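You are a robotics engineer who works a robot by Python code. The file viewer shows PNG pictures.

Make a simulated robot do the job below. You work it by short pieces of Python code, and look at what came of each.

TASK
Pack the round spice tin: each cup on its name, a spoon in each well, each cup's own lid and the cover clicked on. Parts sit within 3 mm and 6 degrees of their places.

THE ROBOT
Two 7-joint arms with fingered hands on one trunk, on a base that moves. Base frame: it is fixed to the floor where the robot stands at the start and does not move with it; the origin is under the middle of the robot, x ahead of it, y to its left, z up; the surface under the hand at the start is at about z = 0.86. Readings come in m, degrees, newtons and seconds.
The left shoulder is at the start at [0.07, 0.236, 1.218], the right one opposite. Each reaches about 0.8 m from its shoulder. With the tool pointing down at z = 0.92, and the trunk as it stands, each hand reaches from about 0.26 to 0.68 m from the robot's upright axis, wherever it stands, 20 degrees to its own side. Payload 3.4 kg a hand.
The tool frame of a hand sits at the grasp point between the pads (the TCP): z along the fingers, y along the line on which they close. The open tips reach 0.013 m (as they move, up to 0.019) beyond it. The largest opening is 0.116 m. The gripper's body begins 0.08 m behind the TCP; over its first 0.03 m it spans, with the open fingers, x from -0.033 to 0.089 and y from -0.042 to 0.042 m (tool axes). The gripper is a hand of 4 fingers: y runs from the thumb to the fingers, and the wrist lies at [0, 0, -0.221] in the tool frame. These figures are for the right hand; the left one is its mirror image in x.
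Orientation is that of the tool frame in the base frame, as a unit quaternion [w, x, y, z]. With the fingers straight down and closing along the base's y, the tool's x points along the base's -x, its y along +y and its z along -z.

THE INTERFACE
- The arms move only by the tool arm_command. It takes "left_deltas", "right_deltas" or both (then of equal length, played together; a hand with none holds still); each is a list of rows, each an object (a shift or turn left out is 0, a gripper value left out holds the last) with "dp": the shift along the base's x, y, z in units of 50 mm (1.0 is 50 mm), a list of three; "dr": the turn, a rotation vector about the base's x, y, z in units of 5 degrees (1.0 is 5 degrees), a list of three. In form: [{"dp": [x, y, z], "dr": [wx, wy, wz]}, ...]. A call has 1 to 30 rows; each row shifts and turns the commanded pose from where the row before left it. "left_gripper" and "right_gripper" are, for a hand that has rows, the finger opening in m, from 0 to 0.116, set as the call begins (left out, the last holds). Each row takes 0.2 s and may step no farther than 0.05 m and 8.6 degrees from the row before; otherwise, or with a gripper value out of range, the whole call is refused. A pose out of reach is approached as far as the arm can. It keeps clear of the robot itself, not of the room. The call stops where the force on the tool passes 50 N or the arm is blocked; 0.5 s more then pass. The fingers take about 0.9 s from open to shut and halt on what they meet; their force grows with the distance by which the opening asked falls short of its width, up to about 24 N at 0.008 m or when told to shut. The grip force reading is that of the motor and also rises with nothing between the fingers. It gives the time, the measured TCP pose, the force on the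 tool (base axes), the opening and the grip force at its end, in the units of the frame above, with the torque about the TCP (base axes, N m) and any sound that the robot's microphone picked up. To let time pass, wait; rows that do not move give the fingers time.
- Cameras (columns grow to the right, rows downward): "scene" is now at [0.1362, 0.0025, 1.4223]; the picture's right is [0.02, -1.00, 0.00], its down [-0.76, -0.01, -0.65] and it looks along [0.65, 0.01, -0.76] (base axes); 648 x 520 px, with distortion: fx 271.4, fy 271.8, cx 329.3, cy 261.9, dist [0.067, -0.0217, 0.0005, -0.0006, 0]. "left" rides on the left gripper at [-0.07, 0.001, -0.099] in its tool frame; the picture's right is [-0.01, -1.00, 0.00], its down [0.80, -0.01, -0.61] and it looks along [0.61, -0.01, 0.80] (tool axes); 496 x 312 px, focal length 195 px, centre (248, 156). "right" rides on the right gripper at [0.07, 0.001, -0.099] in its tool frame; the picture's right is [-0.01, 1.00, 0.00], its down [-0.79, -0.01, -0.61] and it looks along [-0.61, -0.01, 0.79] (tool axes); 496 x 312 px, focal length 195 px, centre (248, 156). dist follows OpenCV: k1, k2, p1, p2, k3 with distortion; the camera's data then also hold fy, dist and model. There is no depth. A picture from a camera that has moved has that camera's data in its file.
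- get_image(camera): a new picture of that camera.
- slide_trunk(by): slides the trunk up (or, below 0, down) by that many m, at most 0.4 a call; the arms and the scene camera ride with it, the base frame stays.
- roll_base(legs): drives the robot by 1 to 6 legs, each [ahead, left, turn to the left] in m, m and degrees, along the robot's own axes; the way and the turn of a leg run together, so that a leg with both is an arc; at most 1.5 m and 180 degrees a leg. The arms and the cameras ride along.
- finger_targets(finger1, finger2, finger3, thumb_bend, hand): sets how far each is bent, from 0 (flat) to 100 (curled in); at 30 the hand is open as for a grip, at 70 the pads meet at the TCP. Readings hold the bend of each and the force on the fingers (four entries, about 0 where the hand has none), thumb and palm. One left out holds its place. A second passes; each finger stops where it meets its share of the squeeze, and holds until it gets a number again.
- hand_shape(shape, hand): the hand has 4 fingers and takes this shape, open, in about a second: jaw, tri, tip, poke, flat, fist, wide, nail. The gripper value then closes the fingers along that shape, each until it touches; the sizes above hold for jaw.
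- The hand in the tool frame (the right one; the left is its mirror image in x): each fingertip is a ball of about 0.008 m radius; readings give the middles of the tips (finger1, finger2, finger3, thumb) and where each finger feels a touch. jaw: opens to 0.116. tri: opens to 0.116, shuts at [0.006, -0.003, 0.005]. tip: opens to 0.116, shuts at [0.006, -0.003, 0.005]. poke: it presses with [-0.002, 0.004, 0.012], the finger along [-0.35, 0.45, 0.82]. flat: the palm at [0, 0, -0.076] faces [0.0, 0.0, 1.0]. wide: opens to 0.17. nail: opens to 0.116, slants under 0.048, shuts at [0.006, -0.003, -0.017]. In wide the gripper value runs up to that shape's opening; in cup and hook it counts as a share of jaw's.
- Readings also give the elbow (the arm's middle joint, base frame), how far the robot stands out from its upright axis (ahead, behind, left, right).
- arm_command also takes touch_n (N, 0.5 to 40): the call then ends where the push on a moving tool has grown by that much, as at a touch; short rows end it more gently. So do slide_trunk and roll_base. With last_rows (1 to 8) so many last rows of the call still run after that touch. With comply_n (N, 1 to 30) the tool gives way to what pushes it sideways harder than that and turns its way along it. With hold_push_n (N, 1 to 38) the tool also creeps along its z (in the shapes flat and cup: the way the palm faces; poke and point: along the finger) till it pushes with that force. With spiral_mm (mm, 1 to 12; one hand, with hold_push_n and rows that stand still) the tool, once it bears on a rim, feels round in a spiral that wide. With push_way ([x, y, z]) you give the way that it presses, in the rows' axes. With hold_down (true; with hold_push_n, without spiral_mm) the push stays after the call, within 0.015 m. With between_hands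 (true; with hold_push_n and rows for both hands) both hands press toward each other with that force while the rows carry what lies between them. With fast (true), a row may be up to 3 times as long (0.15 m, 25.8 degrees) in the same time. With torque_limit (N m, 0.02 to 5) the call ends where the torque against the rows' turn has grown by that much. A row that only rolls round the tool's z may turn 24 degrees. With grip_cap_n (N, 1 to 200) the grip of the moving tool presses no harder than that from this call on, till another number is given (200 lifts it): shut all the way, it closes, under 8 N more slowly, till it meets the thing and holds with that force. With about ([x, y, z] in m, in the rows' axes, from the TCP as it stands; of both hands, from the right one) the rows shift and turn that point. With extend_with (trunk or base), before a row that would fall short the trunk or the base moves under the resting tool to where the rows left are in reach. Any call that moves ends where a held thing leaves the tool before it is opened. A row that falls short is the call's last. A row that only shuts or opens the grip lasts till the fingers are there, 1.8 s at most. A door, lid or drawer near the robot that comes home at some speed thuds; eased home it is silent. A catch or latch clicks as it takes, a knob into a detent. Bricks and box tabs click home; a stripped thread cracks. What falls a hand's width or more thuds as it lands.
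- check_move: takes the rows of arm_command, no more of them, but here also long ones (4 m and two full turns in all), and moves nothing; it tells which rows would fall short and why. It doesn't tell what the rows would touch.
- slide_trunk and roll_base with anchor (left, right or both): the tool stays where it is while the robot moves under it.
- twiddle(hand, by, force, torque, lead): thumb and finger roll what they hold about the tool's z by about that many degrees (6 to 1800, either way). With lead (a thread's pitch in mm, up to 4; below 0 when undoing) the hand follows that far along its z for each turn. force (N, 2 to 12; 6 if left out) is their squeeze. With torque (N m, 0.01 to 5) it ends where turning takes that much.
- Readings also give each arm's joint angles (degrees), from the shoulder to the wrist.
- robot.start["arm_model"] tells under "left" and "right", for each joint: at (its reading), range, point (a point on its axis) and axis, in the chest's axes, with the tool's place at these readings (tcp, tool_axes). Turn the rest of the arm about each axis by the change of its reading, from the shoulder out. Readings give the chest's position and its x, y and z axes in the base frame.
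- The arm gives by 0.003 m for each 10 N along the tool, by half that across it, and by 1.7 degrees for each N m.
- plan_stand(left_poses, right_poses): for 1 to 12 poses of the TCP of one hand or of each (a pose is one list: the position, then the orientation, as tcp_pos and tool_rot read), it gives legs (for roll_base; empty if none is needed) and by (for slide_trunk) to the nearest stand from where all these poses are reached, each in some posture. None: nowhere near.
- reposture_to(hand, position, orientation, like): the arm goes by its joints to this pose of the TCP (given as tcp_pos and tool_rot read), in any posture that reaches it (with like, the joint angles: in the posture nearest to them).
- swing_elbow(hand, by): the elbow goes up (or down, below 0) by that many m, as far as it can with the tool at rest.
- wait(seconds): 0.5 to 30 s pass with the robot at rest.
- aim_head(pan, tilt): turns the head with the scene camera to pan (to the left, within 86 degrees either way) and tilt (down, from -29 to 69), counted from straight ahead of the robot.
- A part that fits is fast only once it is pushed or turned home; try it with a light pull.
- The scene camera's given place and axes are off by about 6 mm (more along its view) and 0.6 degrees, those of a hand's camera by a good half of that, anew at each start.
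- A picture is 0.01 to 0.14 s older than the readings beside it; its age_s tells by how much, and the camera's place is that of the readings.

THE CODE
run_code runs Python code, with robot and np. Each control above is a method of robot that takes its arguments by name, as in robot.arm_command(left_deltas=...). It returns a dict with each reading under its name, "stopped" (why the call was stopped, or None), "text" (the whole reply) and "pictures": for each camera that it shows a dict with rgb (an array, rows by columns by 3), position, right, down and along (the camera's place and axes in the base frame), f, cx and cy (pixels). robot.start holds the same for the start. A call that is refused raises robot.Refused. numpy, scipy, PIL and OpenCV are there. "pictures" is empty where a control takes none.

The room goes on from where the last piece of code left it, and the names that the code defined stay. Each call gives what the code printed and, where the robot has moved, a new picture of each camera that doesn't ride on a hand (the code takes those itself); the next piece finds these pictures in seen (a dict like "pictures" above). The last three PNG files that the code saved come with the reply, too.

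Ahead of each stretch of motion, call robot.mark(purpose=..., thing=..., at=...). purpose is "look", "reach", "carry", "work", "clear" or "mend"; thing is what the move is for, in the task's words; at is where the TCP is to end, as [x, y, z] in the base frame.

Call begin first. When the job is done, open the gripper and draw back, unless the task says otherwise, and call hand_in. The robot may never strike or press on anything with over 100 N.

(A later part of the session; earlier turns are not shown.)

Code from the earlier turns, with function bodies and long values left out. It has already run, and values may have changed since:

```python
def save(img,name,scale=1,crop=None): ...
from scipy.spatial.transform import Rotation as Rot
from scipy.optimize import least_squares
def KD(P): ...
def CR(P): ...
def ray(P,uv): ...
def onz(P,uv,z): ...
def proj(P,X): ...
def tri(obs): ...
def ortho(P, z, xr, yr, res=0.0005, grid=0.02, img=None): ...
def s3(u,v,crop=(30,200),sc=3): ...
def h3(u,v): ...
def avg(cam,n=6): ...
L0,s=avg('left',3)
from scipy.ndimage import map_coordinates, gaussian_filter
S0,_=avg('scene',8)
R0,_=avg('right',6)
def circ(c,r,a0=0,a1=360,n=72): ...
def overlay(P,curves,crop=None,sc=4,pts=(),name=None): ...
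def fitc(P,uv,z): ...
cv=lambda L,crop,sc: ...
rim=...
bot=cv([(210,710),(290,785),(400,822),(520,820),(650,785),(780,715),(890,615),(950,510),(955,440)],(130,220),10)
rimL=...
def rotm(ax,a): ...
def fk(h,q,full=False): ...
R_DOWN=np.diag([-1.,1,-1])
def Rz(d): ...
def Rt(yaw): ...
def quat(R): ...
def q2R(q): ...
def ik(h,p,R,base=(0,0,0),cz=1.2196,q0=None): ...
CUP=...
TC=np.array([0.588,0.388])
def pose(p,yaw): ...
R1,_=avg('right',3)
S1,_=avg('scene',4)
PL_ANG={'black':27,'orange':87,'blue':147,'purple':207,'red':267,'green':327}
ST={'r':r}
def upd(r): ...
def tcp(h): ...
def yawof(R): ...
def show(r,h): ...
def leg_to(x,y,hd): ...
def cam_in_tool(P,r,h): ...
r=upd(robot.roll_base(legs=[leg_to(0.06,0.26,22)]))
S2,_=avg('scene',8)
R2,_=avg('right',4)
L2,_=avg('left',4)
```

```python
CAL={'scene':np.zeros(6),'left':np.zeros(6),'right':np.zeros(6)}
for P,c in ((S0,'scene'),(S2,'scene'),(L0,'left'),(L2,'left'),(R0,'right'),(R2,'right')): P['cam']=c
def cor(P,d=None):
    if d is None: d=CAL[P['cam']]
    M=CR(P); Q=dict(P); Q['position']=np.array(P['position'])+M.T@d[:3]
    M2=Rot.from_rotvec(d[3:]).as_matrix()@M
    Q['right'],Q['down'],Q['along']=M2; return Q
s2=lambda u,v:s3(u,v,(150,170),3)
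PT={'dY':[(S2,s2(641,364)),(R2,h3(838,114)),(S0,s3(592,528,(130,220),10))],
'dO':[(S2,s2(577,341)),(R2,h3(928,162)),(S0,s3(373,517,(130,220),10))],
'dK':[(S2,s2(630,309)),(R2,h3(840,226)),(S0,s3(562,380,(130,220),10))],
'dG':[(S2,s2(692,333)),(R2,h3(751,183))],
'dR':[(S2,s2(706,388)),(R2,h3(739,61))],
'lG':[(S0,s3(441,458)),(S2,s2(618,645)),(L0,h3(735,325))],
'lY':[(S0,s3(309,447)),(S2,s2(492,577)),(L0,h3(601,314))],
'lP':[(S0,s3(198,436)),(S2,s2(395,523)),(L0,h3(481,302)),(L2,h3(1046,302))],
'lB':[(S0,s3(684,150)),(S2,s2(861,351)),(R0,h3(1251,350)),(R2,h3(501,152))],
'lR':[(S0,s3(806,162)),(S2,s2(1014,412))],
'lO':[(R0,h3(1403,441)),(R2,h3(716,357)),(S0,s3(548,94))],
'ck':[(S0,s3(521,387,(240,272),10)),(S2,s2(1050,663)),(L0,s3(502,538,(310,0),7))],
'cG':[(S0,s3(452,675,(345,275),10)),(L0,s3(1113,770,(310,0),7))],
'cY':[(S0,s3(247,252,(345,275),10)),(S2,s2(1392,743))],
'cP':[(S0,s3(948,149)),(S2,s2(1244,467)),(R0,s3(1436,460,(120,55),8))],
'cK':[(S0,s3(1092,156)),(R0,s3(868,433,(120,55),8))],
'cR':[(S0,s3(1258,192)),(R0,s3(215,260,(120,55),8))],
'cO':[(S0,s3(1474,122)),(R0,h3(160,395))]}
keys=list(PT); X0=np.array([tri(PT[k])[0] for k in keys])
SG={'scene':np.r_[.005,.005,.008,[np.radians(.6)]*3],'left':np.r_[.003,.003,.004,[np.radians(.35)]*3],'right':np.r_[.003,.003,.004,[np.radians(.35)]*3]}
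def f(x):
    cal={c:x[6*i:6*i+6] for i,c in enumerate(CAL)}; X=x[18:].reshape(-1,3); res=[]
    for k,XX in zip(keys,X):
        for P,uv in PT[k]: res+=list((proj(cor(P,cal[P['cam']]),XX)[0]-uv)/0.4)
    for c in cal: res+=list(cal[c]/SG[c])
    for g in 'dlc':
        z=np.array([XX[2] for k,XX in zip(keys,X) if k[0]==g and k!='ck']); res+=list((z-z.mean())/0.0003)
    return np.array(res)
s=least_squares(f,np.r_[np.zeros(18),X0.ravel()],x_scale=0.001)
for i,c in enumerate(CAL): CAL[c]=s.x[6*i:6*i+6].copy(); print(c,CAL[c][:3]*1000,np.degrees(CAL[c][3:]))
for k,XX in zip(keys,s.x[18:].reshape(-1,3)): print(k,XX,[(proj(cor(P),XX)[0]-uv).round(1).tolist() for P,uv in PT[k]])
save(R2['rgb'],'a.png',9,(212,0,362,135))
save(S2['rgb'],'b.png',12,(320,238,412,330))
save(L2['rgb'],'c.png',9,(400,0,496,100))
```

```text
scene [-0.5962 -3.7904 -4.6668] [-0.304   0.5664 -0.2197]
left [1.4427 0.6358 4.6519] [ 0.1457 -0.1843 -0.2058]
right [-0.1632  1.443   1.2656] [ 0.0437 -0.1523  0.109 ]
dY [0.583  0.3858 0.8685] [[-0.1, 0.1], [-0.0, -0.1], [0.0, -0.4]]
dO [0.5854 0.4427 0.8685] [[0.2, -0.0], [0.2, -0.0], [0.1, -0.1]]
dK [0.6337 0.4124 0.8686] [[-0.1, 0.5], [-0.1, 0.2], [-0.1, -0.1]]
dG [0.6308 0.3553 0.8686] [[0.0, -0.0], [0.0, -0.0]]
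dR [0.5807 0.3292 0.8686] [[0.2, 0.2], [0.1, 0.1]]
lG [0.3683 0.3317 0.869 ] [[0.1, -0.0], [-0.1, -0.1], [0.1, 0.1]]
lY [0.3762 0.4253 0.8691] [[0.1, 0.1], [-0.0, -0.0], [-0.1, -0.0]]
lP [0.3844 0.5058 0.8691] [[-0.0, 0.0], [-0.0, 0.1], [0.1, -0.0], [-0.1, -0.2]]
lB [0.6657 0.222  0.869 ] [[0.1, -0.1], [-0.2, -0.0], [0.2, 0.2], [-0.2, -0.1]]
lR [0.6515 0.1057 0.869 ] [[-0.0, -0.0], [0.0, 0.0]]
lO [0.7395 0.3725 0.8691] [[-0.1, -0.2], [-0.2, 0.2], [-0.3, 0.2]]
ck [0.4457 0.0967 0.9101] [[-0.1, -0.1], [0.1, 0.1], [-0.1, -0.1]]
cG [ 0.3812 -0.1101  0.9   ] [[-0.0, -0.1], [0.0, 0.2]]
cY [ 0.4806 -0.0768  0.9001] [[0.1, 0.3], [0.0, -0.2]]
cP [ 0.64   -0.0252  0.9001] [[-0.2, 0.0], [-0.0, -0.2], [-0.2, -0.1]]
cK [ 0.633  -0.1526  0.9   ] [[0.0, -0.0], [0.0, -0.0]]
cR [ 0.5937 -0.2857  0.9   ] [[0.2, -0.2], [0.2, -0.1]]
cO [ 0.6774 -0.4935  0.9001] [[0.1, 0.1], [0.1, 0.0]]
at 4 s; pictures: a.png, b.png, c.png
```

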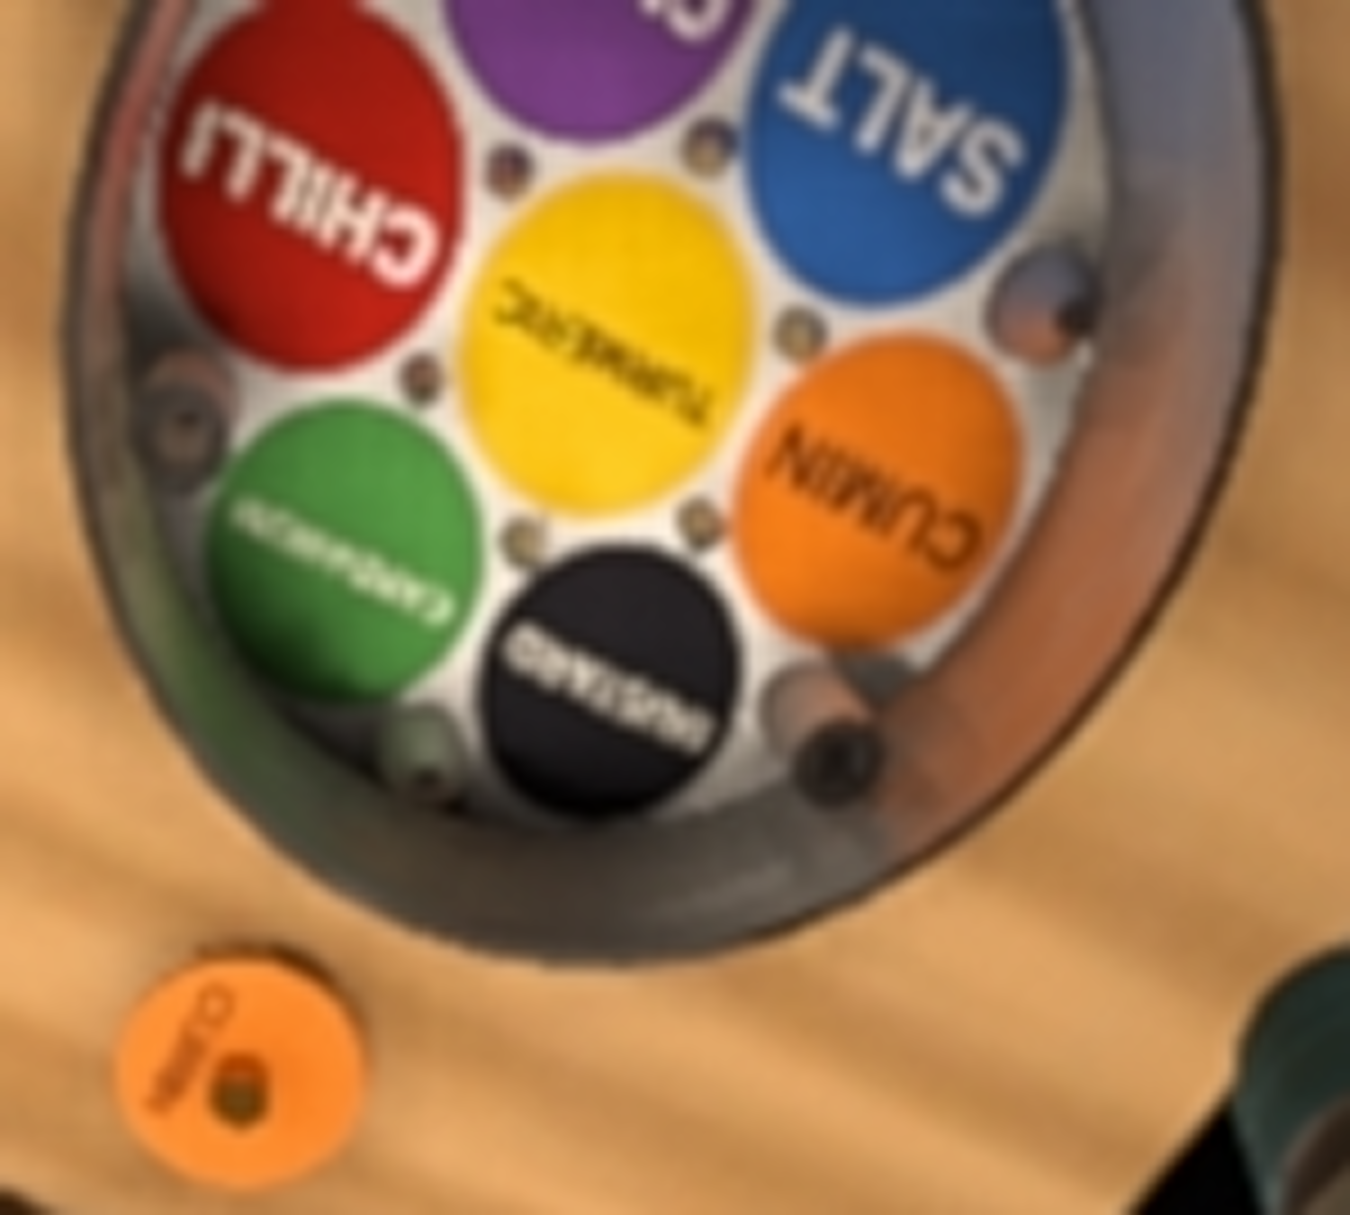

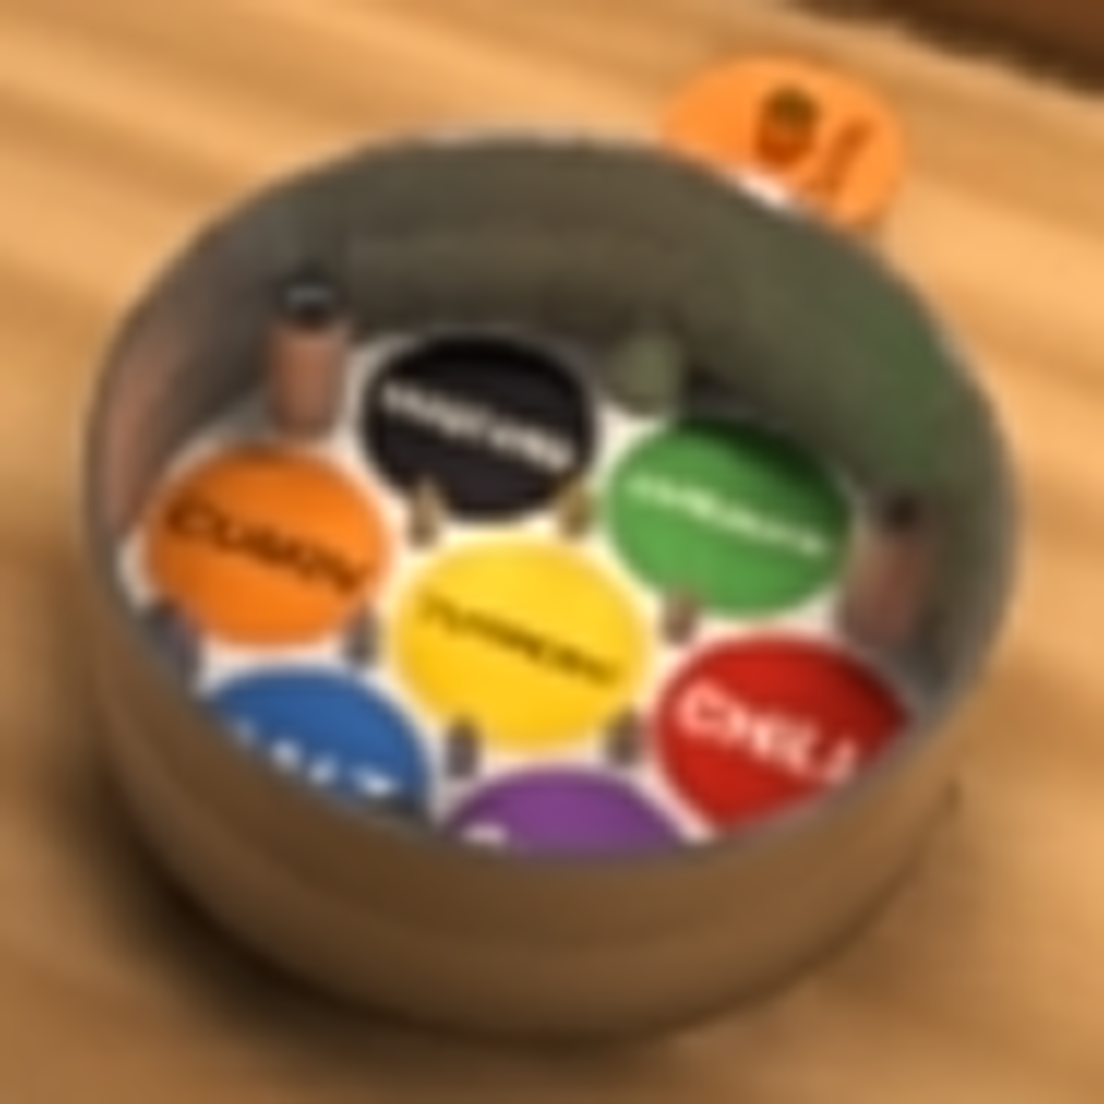

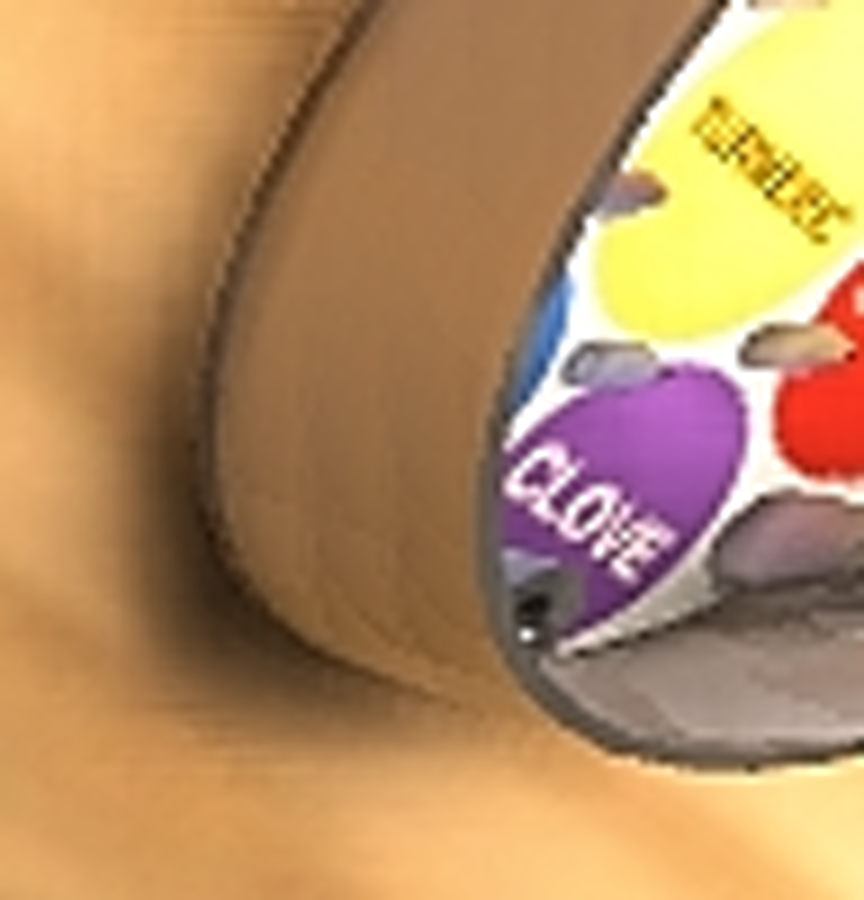

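```python
def snap(P,c,r,a0=0,a1=360,n=48,w=2.0,minstr=6,mask=None,pol=None):
    Q=cor(P); img=P['rgb'].astype(float); H,W=img.shape[:2]
    X=circ(c,r,a0,a1,n+1)[:-1] if a1-a0==360 else circ(c,r,a0,a1,n)
    X2=X.copy(); X2[:,:2]+=(X[:,:2]-c[:2])/r*0.001
    T=np.c_[-(X[:,1]-c[1]),X[:,0]-c[0],0*X[:,0]]/r*0.001
    uv=proj(Q,X); t=proj(Q,X+T)-uv; t/=np.linalg.norm(t,axis=1)[:,None]+1e-12; nn=np.c_[t[:,1],-t[:,0]]
    d=((proj(Q,X2)-uv)*nn).sum(1); nn*=np.sign(d)[:,None]; sc=abs(d)*1000
    ss=np.arange(-w-0.5,w+0.51,0.125); out=[];S=[]
    for p,n_,t_,k in zip(uv,nn,t,sc):
        if not(w+2<p[0]<W-w-3 and w+2<p[1]<H-w-3): continue
        if mask is not None and mask[int(p[1]),int(p[0])]: continue
        prof=0
        for o in (-0.6,0,0.6):
            pts=p+o*t_+ss[:,None]*n_
            prof=prof+np.stack([map_coordinates(img[...,j],[pts[:,1],pts[:,0]],order=1) for j in range(3)],1)/3
        dd=prof[8:]-prof[:-8]
        g=np.linalg.norm(dd,axis=1) if pol is None else dd@np.array(pol)/np.linalg.norm(pol)
        i=np.argmax(g)
        if i==0 or i==len(g)-1 or g[i]<minstr: continue
        ww=np.clip(g-0.8*g[i],0,None); lo=i;hi=i
        while lo>0 and ww[lo-1]>0: lo-=1
        while hi<len(g)-1 and ww[hi+1]>0: hi+=1
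        sm=(ss[4:-4][lo:hi+1]*ww[lo:hi+1]).sum()/ww[lo:hi+1].sum()
        out.append(p+sm*n_);S.append(k)
    return np.array(out).reshape(-1,2),np.array(S)
G={'zt':0.862,'zf':0.8685,'tx':0.583,'ty':0.3858,'pitch':0.057,'th':27.5,'rd':0.0265,'zr':0.925,'rr':0.090,'zc':0.900,'rc':0.0265,'zl':0.869,'rl':0.0268,'zv':0.885,'rv':0.093,'vx':0.4457,'vy':0.0967}
XP=dict(zip(keys,s.x[18:].reshape(-1,3)))
for k in ('lG','lY','lP','lB','lR','lO','cG','cY','cP','cK','cR','cO'): G[k+'x'],G[k+'y']=XP[k][:2]
G['cBx'],G['cBy']=onz(cor(S0),s3(995,428,(345,275),10),0.9)[:2]
G['lKx'],G['lKy']=onz(cor(S0),s3(1231,143),0.869)[:2]
IDX={'K':0,'O':1,'B':2,'P':3,'R':4,'G':5}
def place(k,g=None):
    g=g or G
    if k=='Y': return np.array([g['tx'],g['ty']])
    a=np.radians(g['th']+60*IDX[k]); return np.array([g['tx']+g['pitch']*np.cos(a),g['ty']+g['pitch']*np.sin(a)])
def geo(name,g):
    if name[0]=='d': return np.r_[place(name[1],g),g['zf']],g['rd']
    if name[0]=='l': return np.array([g[name+'x'],g[name+'y'],g['zl']]),g['rl']
    if name[0]=='c': return np.array([g[name+'x'],g[name+'y'],g['zc']]),g['rc']
    if name[0]=='b': return np.array([g['c'+name[1]+'x'],g['c'+name[1]+'y'],g['zt']]),g['rc']
    if name=='rim': return np.array([g['tx'],g['ty'],g['zr']]),g['rr']
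    if name=='tb': return np.array([g['tx'],g['ty'],g['zt']]),g['rr']
    if name=='v': return np.array([g['vx'],g['vy'],g['zv']]),g['rv']
    if name=='vb': return np.array([g['vx'],g['vy'],g['zt']]),g['rv']
print('rim S0',[fitc(cor(S0),rim,z) for z in (0.92,0.93)])
print('rim L0',[fitc(cor(L0),rimL,z) for z in (0.92,0.93)])
print('bot',[fitc(cor(S0),bot,z) for z in (0.86,0.865)])
cov=cv([(103,510),(140,350),(250,215),(400,125),(570,98),(740,135),(870,230),(940,370),(945,490),(900,620),(780,750),(620,835),(460,852),(300,815),(180,720),(120,610)],(240,272),10)
print('cov',[fitc(cor(S0),cov,z) for z in (0.87,0.88,0.89)])
names=['d'+k for k in 'YKOBPRG']+['l'+k for k in 'YKOBPRG']+['c'+k for k in 'YKOBPRG']+['b'+k for k in 'YKOBPRG']+['rim','tb','v','vb']
def ov(P,name,crop=None,sc=3,nm=None): overlay(cor(P),[circ(*geo(n,G),n=40) for n in (nm or names)],crop,sc,name=name)
ov(S0,'a.png',(60,215,560,380),4);ov(R2,'b.png',(60,0,380,140),5);ov(L0,'c.png',(130,0,496,130),5)
```

```text
rim S0 [(array([0.5902, 0.3921]), np.float64(0.09059800300465029), np.float64(0.0004892886437001488)), (array([0.5813, 0.3845]), np.float64(0.088815663018081), np.float64(0.00047966283865240105))]
rim L0 [(array([0.5837, 0.3865]), np.float64(0.09188727500926648), np.float64(0.00040625738922744594)), (array([0.5823, 0.3848]), np.float64(0.08916463380765782), np.float64(0.00039421988886346267))]
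bot [(array([0.5899, 0.3926]), np.float64(0.09310731410474934), np.float64(0.0004899195695178629)), (array([0.586 , 0.3891]), np.float64(0.09228815356567503), np.float64(0.0004856092445715666))]
cov [(array([0.4566, 0.1001]), np.float64(0.09727117013784574), np.float64(0.0005129988596420834)), (array([0.4509, 0.0984]), np.float64(0.09552892500034468), np.float64(0.0005038104252119445)), (array([0.4451, 0.0966]), np.float64(0.09378667986284608), np.float64(0.0004946219907818091))]
at 4 s; pictures: a.png, b.png, c.png
```

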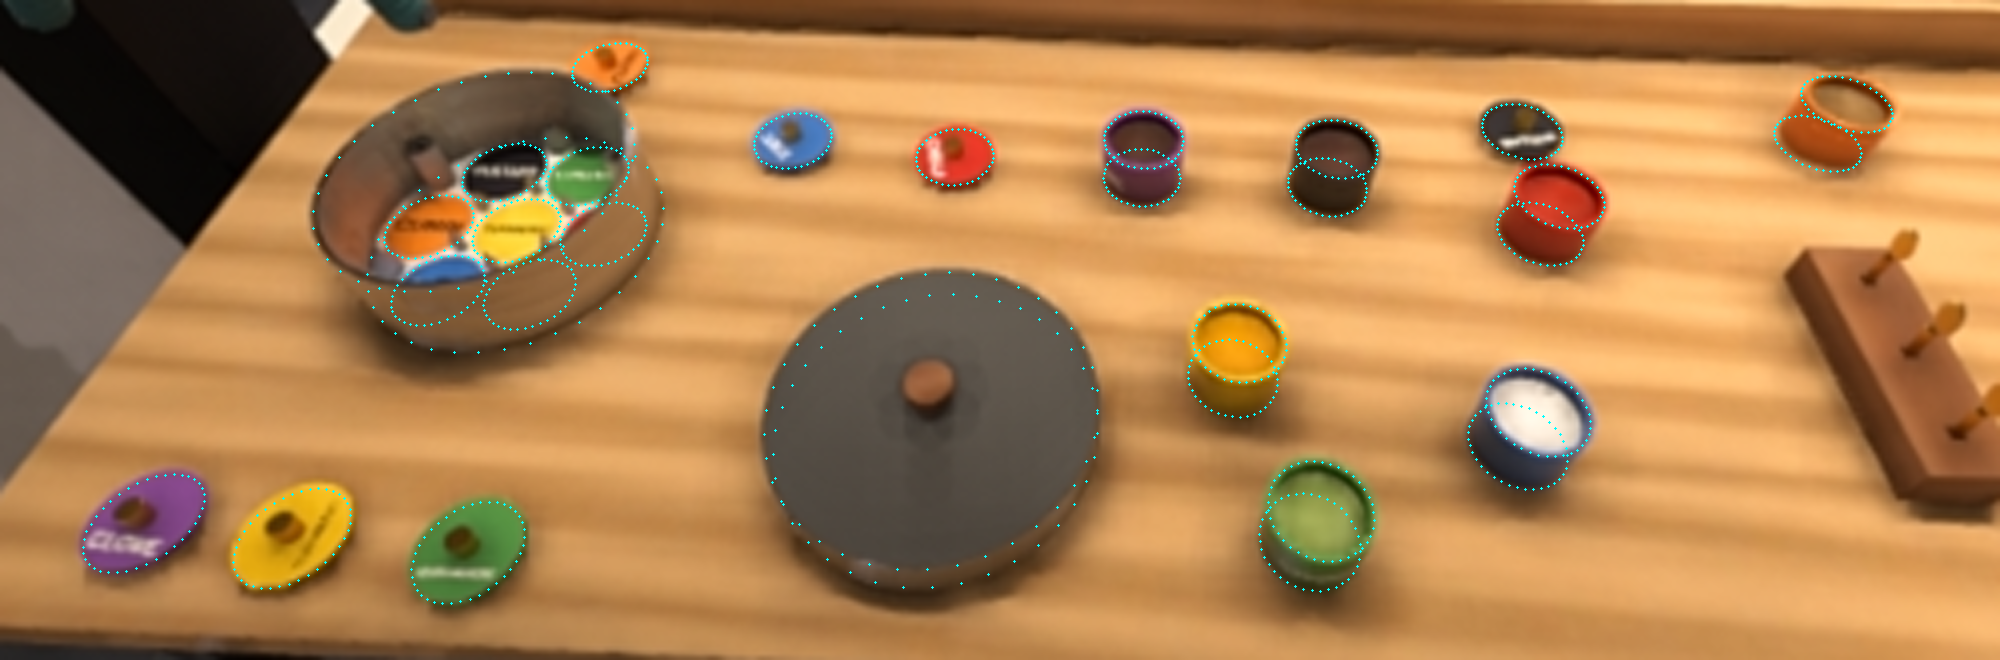

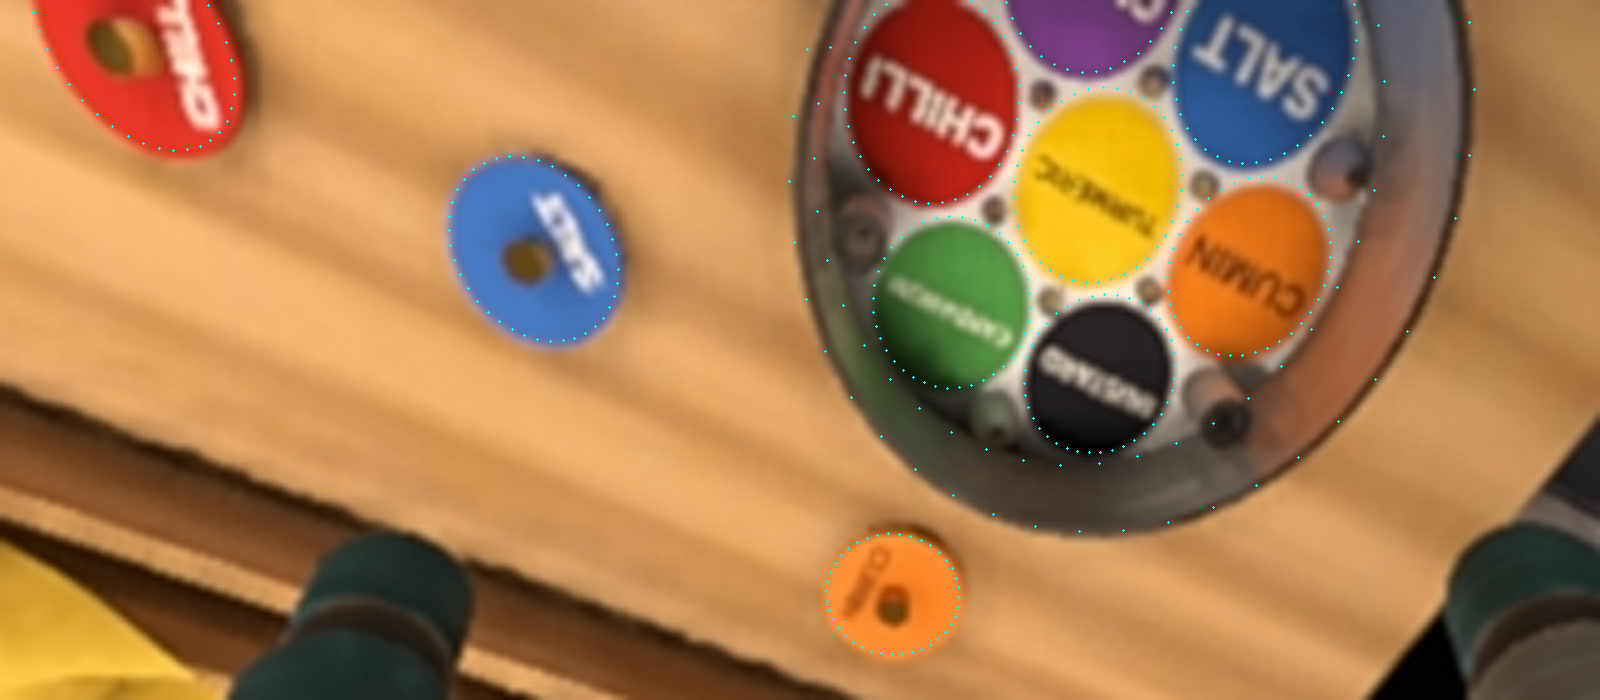

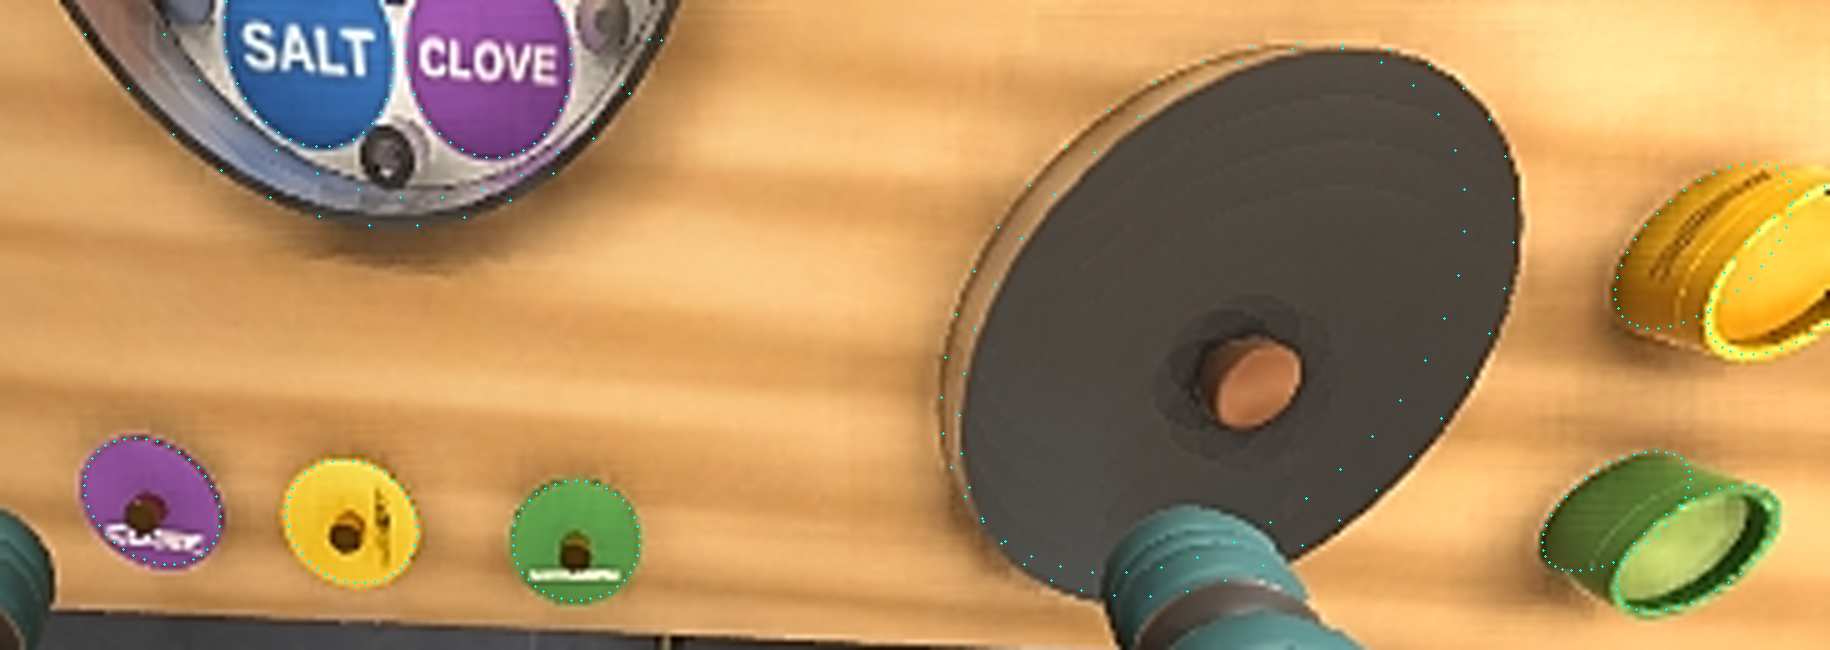

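```python
G['zv']=0.888
OBS=[]
def addobs(P,name,side='all',half=95,w=2.0,n=40,**kw):
    c,r=geo(name,G); o=cor(P)['position']; a=np.degrees(np.arctan2(c[1]-o[1],c[0]-o[0]))
    if side=='all': a0,a1=0,360
    elif side=='far': a0,a1=a-half,a+half
    elif side=='near': a0,a1=a+180-half,a+180+half
    else: a0,a1=side
    uv,sc=snap(P,c,r,a0,a1,n,w,**kw)
    if len(uv)>3: OBS.append((P,name,uv,sc))
def eres(P,name,uv,sc,g,cal):
    c,r=geo(name,g); X=onz(cor(P,cal[P['cam']]),uv,c[2]).reshape(-1,3)
    return (np.linalg.norm(X[:,:2]-c[:2],axis=1)-r)*sc
def bundle(free,cams,obs=None,prior={},verbose=True,cal0=None,sg=None):
    obs=obs or OBS
    def un(x):
        g=dict(G); cal=dict(CAL)
        for i,k in enumerate(free): g[k]=x[i]
        for j,c in enumerate(cams): cal[c]=x[len(free)+6*j:len(free)+6*j+6]
        return g,cal
    def f(x):
        g,cal=un(x); res=[]
        for o in obs:
            e=eres(*o,g,cal)/0.3
            res.append(np.sign(e)*np.sqrt(2*np.log1p(e*e/2))*0.5)
        for c in cams: res.append((cal[c]-(cal0[c] if cal0 else 0))/(sg or SG)[c])
        for k,(m,s_) in prior.items(): res.append([(g[k]-m)/s_])
        return np.concatenate(res)
    x0=np.r_[[G[k] for k in free],*[CAL[c] for c in cams]]
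    s=least_squares(f,x0,x_scale=[1 if k=='th' else 0.001 for k in free]+[0.001]*(6*len(cams)),max_nfev=40)
    g,cal=un(s.x); G.update(g); CAL.update({k:np.array(v) for k,v in cal.items()})
    sd=np.sqrt(np.diag(np.linalg.pinv(s.jac.T@s.jac)))
    if verbose:
        print(' '.join('%s=%.4f(%.1f)'%(k,G[k],sd[i]*1000) for i,k in enumerate(free)))
        for c in cams: print(c,(CAL[c][:3]*1000).round(1),np.degrees(CAL[c][3:]).round(2))
def collect():
    OBS.clear()
    for P,L in ((S0,'YOK'),(S2,'YOKG'),(R2,'YKOBPRG'),(L0,'BP')):
        for k in L: addobs(P,'d'+k,w=1.5)
    for P,L in ((S0,'YBPRGKO'),(S2,'YBPRG'),(R2,'BRO'),(L0,'YPG'),(R0,'BO'),(L2,'P')):
        for k in L: addobs(P,'l'+k,'far',110,w=1.5)
    for P,L in ((S0,'YBPRGKO'),(S2,'YP'),(L0,'G'),(R0,'RKPOY')):
        for k in L: addobs(P,'c'+k,'far',90,w=1.2); addobs(P,'b'+k,'near',80,w=1.5)
    for P in (S0,S2,R2,L0): addobs(P,'rim','far',95,w=1.5,n=60)
    for P in (S0,S2,L2): addobs(P,'tb','near',80,w=2,n=50)
    for P in (S0,S2,L0): addobs(P,'v','far',90,w=2,n=60)
for it in range(2):
    collect(); bundle(list(G),list(CAL),verbose=it==1)
print([(o[0]['cam'][0],o[1],len(o[2]),round(float(np.median(eres(*o,G,CAL))),2),round(float(np.std(eres(*o,G,CAL))),2)) for o in OBS])
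cR2=lambda u,v:s3(u,v,(212,0),9); cS2=lambda u,v:s3(u,v,(320,238),12); cL2=lambda u,v:s3(u,v,(400,0),9); cL0=lambda u,v:s3(u,v,(135,0),10)
def pol(X): return np.array([np.hypot(X[0]-G['tx'],X[1]-G['ty']),np.degrees(np.arctan2(X[1]-G['ty'],X[0]-G['tx'])),X[2]])
for nm,ob in {'well57':[(R2,cR2(838,762)),(S2,cS2(310,297)),(S0,s3(347,314,(130,220),10))],'well297':[(R2,cR2(180,438)),(S2,cS2(900,512))],'well177':[(L0,cL0(724,313)),(L2,cL2(538,603))],
  'post117':[(R2,cR2(1075,316)),(S2,cS2(160,612))],'peg':[(R2,cR2(510,180)),(L2,cL2(850,345))]}.items():
    X,e=tri([(cor(P),uv) for P,uv in ob]); print(nm,X,pol(X),e)
```

```text
zt=0.8613(2.5) zf=0.8667(2.5) tx=0.5826(2.4) ty=0.3853(2.0) pitch=0.0572(0.2) th=27.2070(135.9) rd=0.0263(0.1) zr=0.9265(2.5) rr=0.0896(0.3) zc=0.8971(2.5) rc=0.0270(0.1) zl=0.8690(2.5) rl=0.0277(0.1) zv=0.8877(2.5) rv=0.0940(0.3) vx=0.4439(2.1) vy=0.0959(1.8) lGx=0.3681(2.0) lGy=0.3316(1.6) lYx=0.3769(2.0) lYy=0.4249(1.7) lPx=0.3844(2.0) lPy=0.5053(1.7) lBx=0.6646(2.5) lBy=0.2208(2.1) lRx=0.6506(2.5) lRy=0.1049(2.1) lOx=0.7385(2.7) lOy=0.3715(2.2) cGx=0.3790(2.1) cGy=-0.1109(1.8) cYx=0.4794(2.3) cYy=-0.0774(1.9) cPx=0.6387(2.6) cPy=-0.0264(2.1) cKx=0.6325(2.6) cKy=-0.1540(2.2) cRx=0.5931(2.6) cRy=-0.2877(2.3) cOx=0.6779(3.0) cOy=-0.4986(2.7) cBx=0.4393(2.3) cBy=-0.2349(2.0) lKx=0.6804(2.9) lKy=-0.2938(2.5)
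scene [-0.4 -2.5 -4.7] [-0.26  0.51 -0.24]
left [0.8 1.6 6.5] [-0.18 -0.28 -0.4 ]
right [ 0.1  1.2 -0.2] [-0.21 -0.01  0.17]
[('s', 'dY', 25, -0.01, 0.73), ('s', 'dO', 30, 0.05, 0.73), ('s', 'dK', 39, -0.1, 0.25), ('s', 'dY', 20, -0.09, 0.67), ('s', 'dO', 31, -0.16, 0.57), ('s', 'dK', 39, -0.09, 0.22), ('s', 'dG', 31, -0.13, 0.19), ('r', 'dY', 37, -0.05, 0.13), ('r', 'dK', 40, -0.17, 0.11), ('r', 'dO', 35, 0.06, 0.34), ('r', 'dB', 26, 0.15, 0.18), ('r', 'dP', 14, 0.26, 0.06), ('r', 'dR', 32, -0.07, 0.1), ('r', 'dG', 39, 0.07, 0.4), ('l', 'dB', 22, 0.27, 0.47), ('l', 'dP', 25, 0.16, 0.31), ('s', 'lY', 40, 0.08, 0.23), ('s', 'lB', 40, 0.04, 0.13), ('s', 'lP', 36, -0.02, 0.18), ('s', 'lR', 40, -0.02, 0.39), ('s', 'lG', 37, -0.06, 0.2), ('s', 'lK', 40, -0.03, 0.08), ('s', 'lO', 33, 0.04, 0.62), ('s', 'lY', 40, 0.01, 0.14), ('s', 'lB', 40, 0.01, 0.12), ('s', 'lP', 37, -0.01, 0.42), ('s', 'lR', 36, 0.03, 0.14), ('s', 'lG', 39, 0.09, 0.15), ('r', 'lB', 40, -0.12, 0.12), ('r', 'lR', 22, -0.01, 0.1), ('r', 'lO', 40, -0.02, 0.15), ('l', 'lY', 40, 0.06, 0.15), ('l', 'lP', 39, 0.07, 0.46), ('l', 'lG', 36, -0.04, 0.13), ('r', 'lB', 40, -0.04, 0.17), ('r', 'lO', 39, 0.08, 0.34), ('l', 'lP', 34, -0.12, 0.62), ('s', 'cY', 38, -0.19, 0.34), ('s', 'bY', 37, 0.08, 0.53), ('s', 'cB', 38, 0.39, 0.16), ('s', 'bB', 40, 0.22, 0.1), ('s', 'cP', 40, -0.03, 0.2), ('s', 'bP', 40, -0.09, 0.13), ('s', 'cR', 40, 0.06, 0.42), ('s', 'bR', 40, 0.08, 0.12), ('s', 'cG', 40, -0.18, 0.24), ('s', 'bG', 36, -0.02, 0.16), ('s', 'cK', 40, 0.21, 0.12), ('s', 'bK', 40, 0.15, 0.09), ('s', 'cO', 35, -0.25, 0.31), ('s', 'bO', 40, -0.02, 0.18), ('s', 'cY', 32, -0.08, 0.45), ('s', 'bY', 36, -0.17, 0.33), ('s', 'cP', 34, 0.02, 0.33), ('s', 'bP', 40, -0.05, 0.11), ('l', 'cG', 34, -0.04, 0.55), ('l', 'bG', 40, -0.05, 0.09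), ('r', 'cR', 31, 0.04, 0.31), ('r', 'bR', 40, 0.01, 0.21), ('r', 'cK', 40, 0.33, 0.1), ('r', 'bK', 40, 0.28, 0.13), ('r', 'cP', 36, -0.49, 0.26), ('r', 'bP', 40, -0.17, 0.29), ('r', 'cO', 32, -0.19, 0.4), ('r', 'bO', 40, -0.14, 0.28), ('r', 'cY', 15, -0.47, 0.38), ('r', 'bY', 19, -0.38, 0.8), ('s', 'rim', 58, 0.01, 0.21), ('s', 'rim', 60, -0.09, 0.42), ('r', 'rim', 51, 0.06, 0.13), ('l', 'rim', 9, -0.15, 0.08), ('s', 'tb', 50, 0.14, 0.69), ('s', 'tb', 50, -0.37, 0.74), ('l', 'tb', 27, -0.16, 0.77), ('s', 'v', 60, 0.03, 0.09), ('s', 'v', 60, -0.02, 0.12), ('l', 'v', 53, -0.02, 0.52)]
well57 [0.6232 0.4481 0.9035] [ 0.0748 57.1228  0.9035] [0.0007, 0.0011, 0.0005]
well297 [0.6169 0.3198 0.9022] [  0.0739 -62.3602   0.9022] [0.0002, 0.0002]
well177 [0.5093 0.3888 0.902 ] [  0.0734 177.2594   0.902 ] [0.0002, 0.0002]
post117 [0.5486 0.4525 0.8854] [  0.0754 116.8517   0.8854] [0.0001, 0.0001]
peg [0.5656 0.3574 0.8816] [   0.0326 -121.3818    0.8816] [0.0001, 0.0001]
at 4 s; pictures: none, as the robot has not moved
```

```python
from scipy.spatial.transform import Slerp
def path_rows(p0,R0,wps,vmax=0.045,wmax=8.0,blend=0.03,ease=True,nmin=1):
    # wps: list of (position, yaw or R); yaw is unwrapped relative to the start's yaw
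    P=[np.array(p0,float)]; y0=yawof(R0); 
    if 'yaw' in ST and abs(((ST['yaw']-y0+180)%360)-180)<20: y0=ST['yaw']+((y0-ST['yaw']+180)%360-180)
    tilt0=Rot.from_matrix(Rt(y0).T@R0).as_rotvec()
    S=[np.r_[p0,y0,np.degrees(tilt0)]]
    for w in wps:
        S.append(np.r_[w[0],w[1],w[2] if len(w)>2 else np.zeros(3)])
    S=np.array(S,float)
    # dense path with rounded corners
    pts=[S[0]]
    for i in range(1,len(S)-1):
        la=np.linalg.norm(S[i,:3]-S[i-1,:3]); lb=np.linalg.norm(S[i+1,:3]-S[i,:3])
        A=S[i]+(S[i-1]-S[i])*min(0.5,blend/max(la,1e-6)); B=S[i]+(S[i+1]-S[i])*min(0.5,blend/max(lb,1e-6))
        for t in np.linspace(0,1,20)[1:]: pts.append(pts[-1]*0+ (1-t)*0+0) if False else None
        pts+= [(1-t)**2*A+2*t*(1-t)*S[i]+t*t*B for t in np.linspace(0,1,21)]
    pts.append(S[-1]); pts=np.array(pts)
    d=np.diff(pts,axis=0); cost=np.maximum(np.linalg.norm(d[:,:3],axis=1)/vmax,np.linalg.norm(d[:,3:],axis=1)/wmax)
    cs=np.r_[0,np.cumsum(cost+1e-9)]; L=cs[-1]
    n=max(nmin,int(np.ceil(L+(1.2 if ease and L>1 else 0))))
    wts=np.ones(n)
    if ease and n>=3: wts[0]=0.5; wts[-1]=0.4
    u=np.cumsum(wts)/wts.sum()*L
    out=np.array([[np.interp(t,cs,pts[:,j]) for j in range(7)] for t in u])
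    rows=[]; pp=np.array(p0,float); Rp=R0
    for o in out:
        Rn=Rt(o[3])@Rot.from_rotvec(np.radians(o[4:])).as_matrix()
        rows.append({'dp':((o[:3]-pp)/0.05).tolist(),'dr':(np.degrees(Rot.from_matrix(Rn@Rp.T).as_rotvec())/5).tolist()}); pp=o[:3];Rp=Rn
    return rows,out[-1]
def go(h,wps,grip=None,vmax=0.045,wmax=8.0,blend=0.03,ease=True,nmin=1,hold=0,check=True,quiet=False,**kw):
    p0,R0=tcp(h); ST['yaw']=ST.get('yaw'+h,yawof(R0))
    rows,end=path_rows(p0,R0,wps,vmax,wmax,blend,ease,nmin)
    rows+=[{'dp':[0,0,0]}]*hold
    assert len(rows)<=30,len(rows)
    if check:
        c=robot.check_move(**{h+'_deltas':rows})
        ST['chk']=c
        if 'short' in c['text'] and 'No row' not in c['text'] and 'no row' not in c['text']: print('CHECK:',c['text']); 
        if check=='only': print(c); return
    a={h+'_deltas':rows}
    if grip is not None: a[h+'_gripper']=grip
    r=upd(robot.arm_command(**a,**kw)); ST['yaw'+h]=end[3]
    if not quiet: show(r,h)
    return r
def pic(cam,n=3):
    P,_=avg(cam,n); P['cam']=cam
    if cam!='scene': P['tcp']=tcp(cam); P['tips']=np.array(ST['r'][cam+'_fingertips'])
    return P
cy=np.array([G['cYx'],G['cYy']])
go('right',[([*cy,0.965],25)],check='only')
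```

```text
{'stopped': None, 'text': 'every row is in reach\nright fingertips at the last pose, as now bent (base frame): [[0.433, -0.026, 0.96], [0.468, -0.01, 0.96], [0.524, -0.13, 0.96], [0.49, -0.146, 0.96]]', 'every row is in reach': '', 'right fingertips at the last pose, as now bent (base frame)': [[0.433, -0.026, 0.96], [0.468, -0.01, 0.96], [0.524, -0.13, 0.96], [0.49, -0.146, 0.96]], 'pictures': {}}
at 4 s; pictures: scene
```

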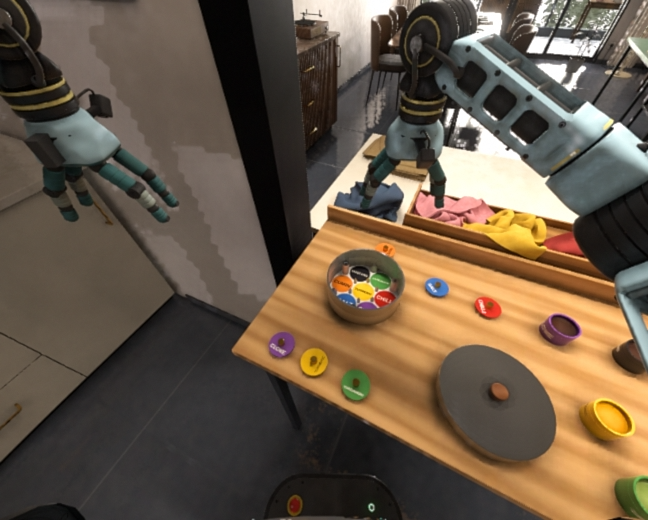

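```python
def go(h,wps,grip=None,vmax=0.045,wmax=8.0,blend=0.03,ease=True,nmin=1,hold=0,check=True,quiet=False,**kw):
    p0,R0=tcp(h); ST['yaw']=ST.get('yaw'+h,yawof(R0))
    rows,end=path_rows(p0,R0,wps,vmax,wmax,blend,ease,nmin)
    rows+=[{'dp':[0,0,0]}]*hold
    assert len(rows)<=30,len(rows)
    if check:
        c=robot.check_move(**{h+'_deltas':rows})
        if 'every row is in reach' not in c['text']: raise RuntimeError(c['text'])
        if check=='only': print(len(rows),c['text']); return
    a={h+'_deltas':rows}
    if grip is not None: a[h+'_gripper']=grip
    r=upd(robot.arm_command(**a,**kw)); ST['yaw'+h]=end[3]
    if not quiet: show(r,h)
    return r
def tool_for(c,yaw,off):
    # TCP xy such that tool point off (x,y) lies over c
    return np.array(c[:2])-(Rt(yaw)@np.r_[off,0])[:2]
robot.mark(purpose='reach',thing='turmeric cup',at=[*tool_for(cy,25,[0.012,0]),0.897])
r=go('right',[([*tool_for(cy,25,[0.012,0]),0.955],25)],grip=0.072)
R3=pic('right'); save(R3['rgb'],'a.png',3)
print(r['pictures'].keys())
```

```text
t 7.3 stopped None | tcp [ 0.4907 -0.0737  0.9543] yaw 25.1 z [ 0.004  0.001 -1.   ] F [-0.2, -0.1, -0.6] M [0.01, -0.02, 0.0] open 0.0725 grip 0.0
   tips [[0.0191, 0.0442, 0.0048], [-0.0187, 0.0439, 0.0052], [-0.0189, -0.0442, 0.0052], [0.019, -0.0443, 0.0051]] bend [45.0, 45.0, 45.0, 45.0] ff [0.0, 0.1, 0.1, 0.1, 0.1, 0.1] q [75.8, 117.2, -88.1, 128.4, -91.8, 77.4, 98.1] base [0.069, 0.2561, 21.8]
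   >> right joints allow a turn about the tool's z of: [70.0, -270.0]
dict_keys([])
at 7 s; pictures: scene, a.png
```

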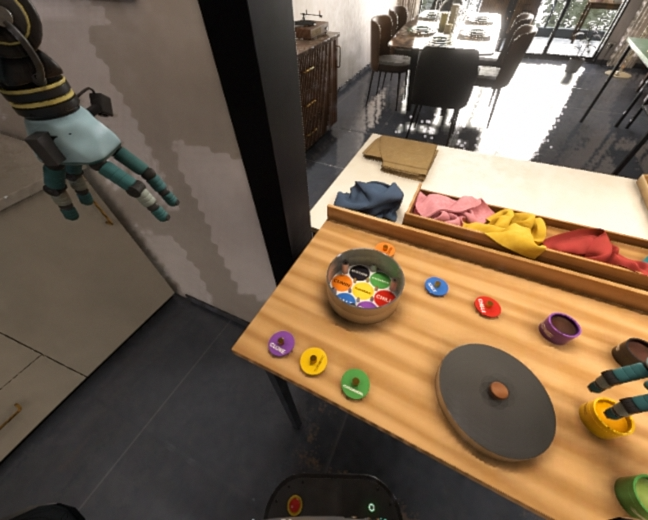

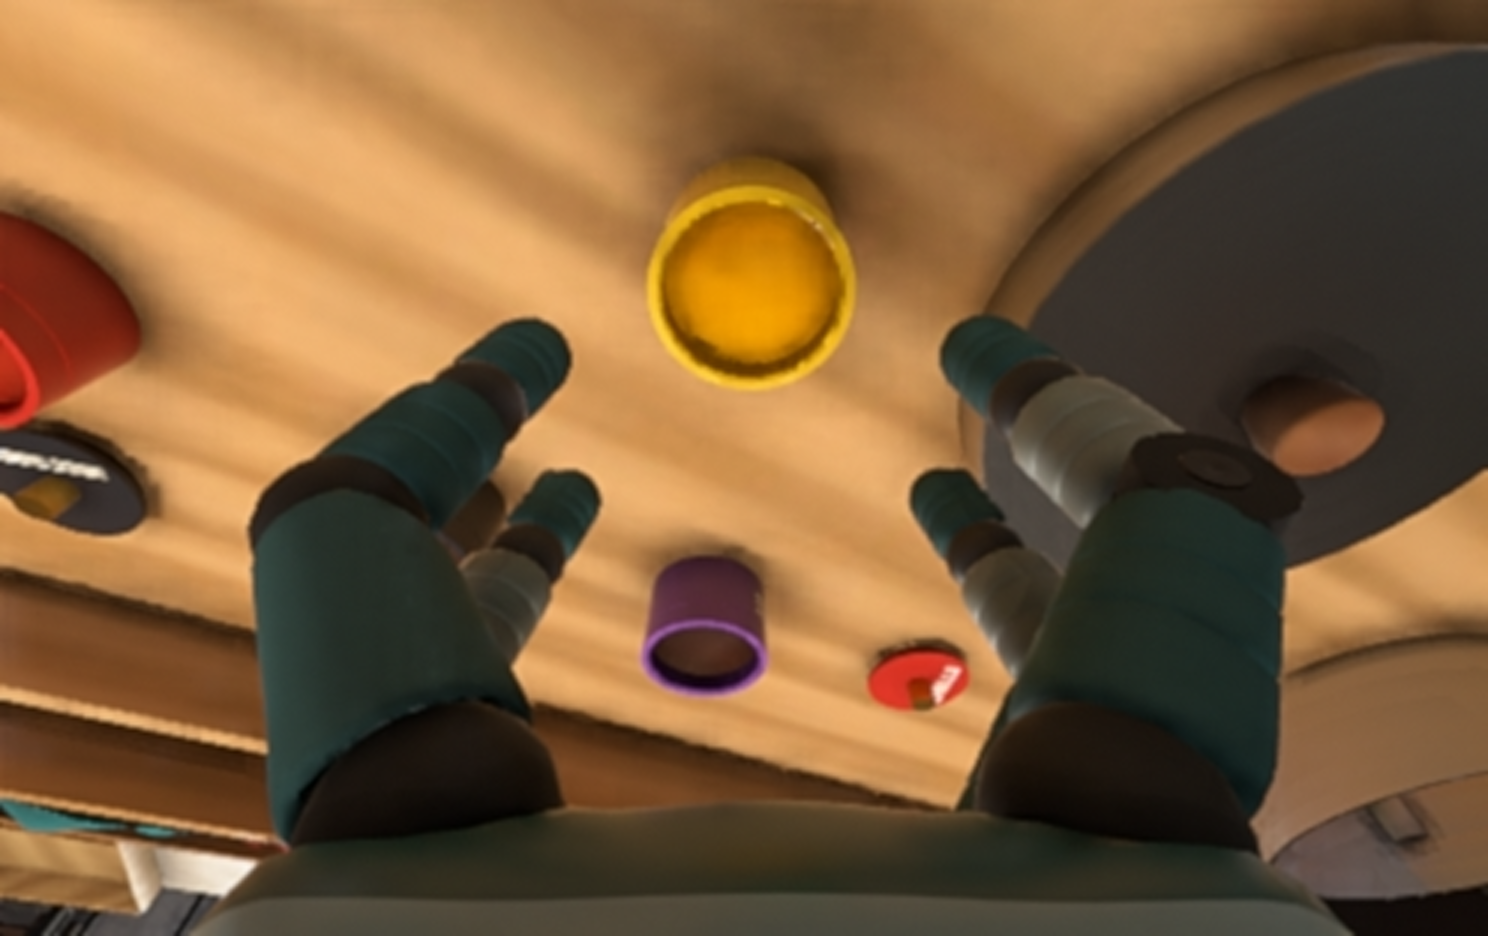

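```python
def sphere_curve(P,c,r,n=30):
    o=cor(P)['position']; d=c-o; d/=np.linalg.norm(d); a=np.cross(d,[0.3,0.5,0.8]); a/=np.linalg.norm(a); b=np.cross(d,a)
    t=np.linspace(0,2*np.pi,n); return c+r*(np.outer(np.cos(t),a)+np.outer(np.sin(t),b))
def tipcurves(P,r=0.008):
    p,R=P['tcp']; return [sphere_curve(P,p+R@t,r) for t in P['tips']]
def on_toolx(P,uv,x):
    p,R=P['tcp']; Q=cor(P); o=R.T@(Q['position']-p); d=R.T@ray(Q,uv)[0]; return o+d*(x-o[0])/d[0]
BASE_OBS=list(OBS)
addobs(R3,'cY',w=2.5,n=60);addobs(R3,'bY','near',50,w=2.5);addobs(R3,'cP','far',95);addobs(R3,'bP','near',80);addobs(R3,'lR','far',100);addobs(R3,'v',(200,330),w=3)
bundle(list(G),list(CAL))
print([(o[0]['cam'][0],o[1],len(o[2]),round(float(np.median(eres(*o,G,CAL))),2),round(float(np.std(eres(*o,G,CAL))),2)) for o in OBS[-6:]])
overlay(cor(R3),[circ(*geo(n,G),n=40) for n in ('cY','bY','cP','bP','lR','v','vb')]+tipcurves(R3),(130,30,496,240),5,name='a.png')
print('knuckle',on_toolx(R3,h3(1216,465),0.031),'distal joint',on_toolx(R3,h3(1035,392),0.024))
print('open: knuckle',on_toolx(dict(R1,cam='right',tcp=(np.array([0.557,-0.1186,1.1286]),q2R([-0.001,0,1,-0.001]))),h3(1203,463),0.031))
```

```text
zt=0.8617(2.3) zf=0.8669(2.4) tx=0.5823(0.5) ty=0.3872(0.6) pitch=0.0572(0.1) th=27.3058(99.3) rd=0.0263(0.1) zr=0.9266(2.4) rr=0.0896(0.2) zc=0.8978(2.4) rc=0.0269(0.1) zl=0.8690(2.3) rl=0.0277(0.1) zv=0.8885(2.3) rv=0.0937(0.2) vx=0.4440(0.5) vy=0.0978(0.6) lGx=0.3680(0.5) lGy=0.3333(0.5) lYx=0.3766(0.5) lYy=0.4266(0.5) lPx=0.3840(0.5) lPy=0.5070(0.6) lBx=0.6647(0.6) lBy=0.2229(0.6) lRx=0.6508(0.6) lRy=0.1068(0.7) lOx=0.7384(0.6) lOy=0.3739(0.7) cGx=0.3793(0.5) cGy=-0.1091(0.6) cYx=0.4796(0.5) cYy=-0.0755(0.6) cPx=0.6389(0.6) cPy=-0.0242(0.6) cKx=0.6329(0.6) cKy=-0.1518(0.6) cRx=0.5937(0.6) cRy=-0.2856(0.6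) cOx=0.6789(0.7) cOy=-0.4964(0.8) cBx=0.4398(0.6) cBy=-0.2329(0.6) lKx=0.6816(0.8) lKy=-0.2919(0.8)
scene [-2.  -2.7 -4.6] [-0.28  0.55 -0.16]
left [-1.4  1.9  6.5] [-0.18 -0.35 -0.38]
right [ 2.3  1.  -0.2] [-0.1  -0.03  0.26]
[('r', 'cY', 53, -0.23, 1.14), ('r', 'bY', 39, -0.04, 0.25), ('r', 'cP', 35, 0.12, 0.79), ('r', 'bP', 39, -0.01, 0.12), ('r', 'lR', 39, -0.26, 0.34), ('r', 'v', 34, -0.0, 1.17)]
knuckle [ 0.031   0.052  -0.0502] distal joint [ 0.024   0.0457 -0.0222]
open: knuckle [ 0.031   0.0535 -0.0498]
at 7 s; pictures: a.png
```

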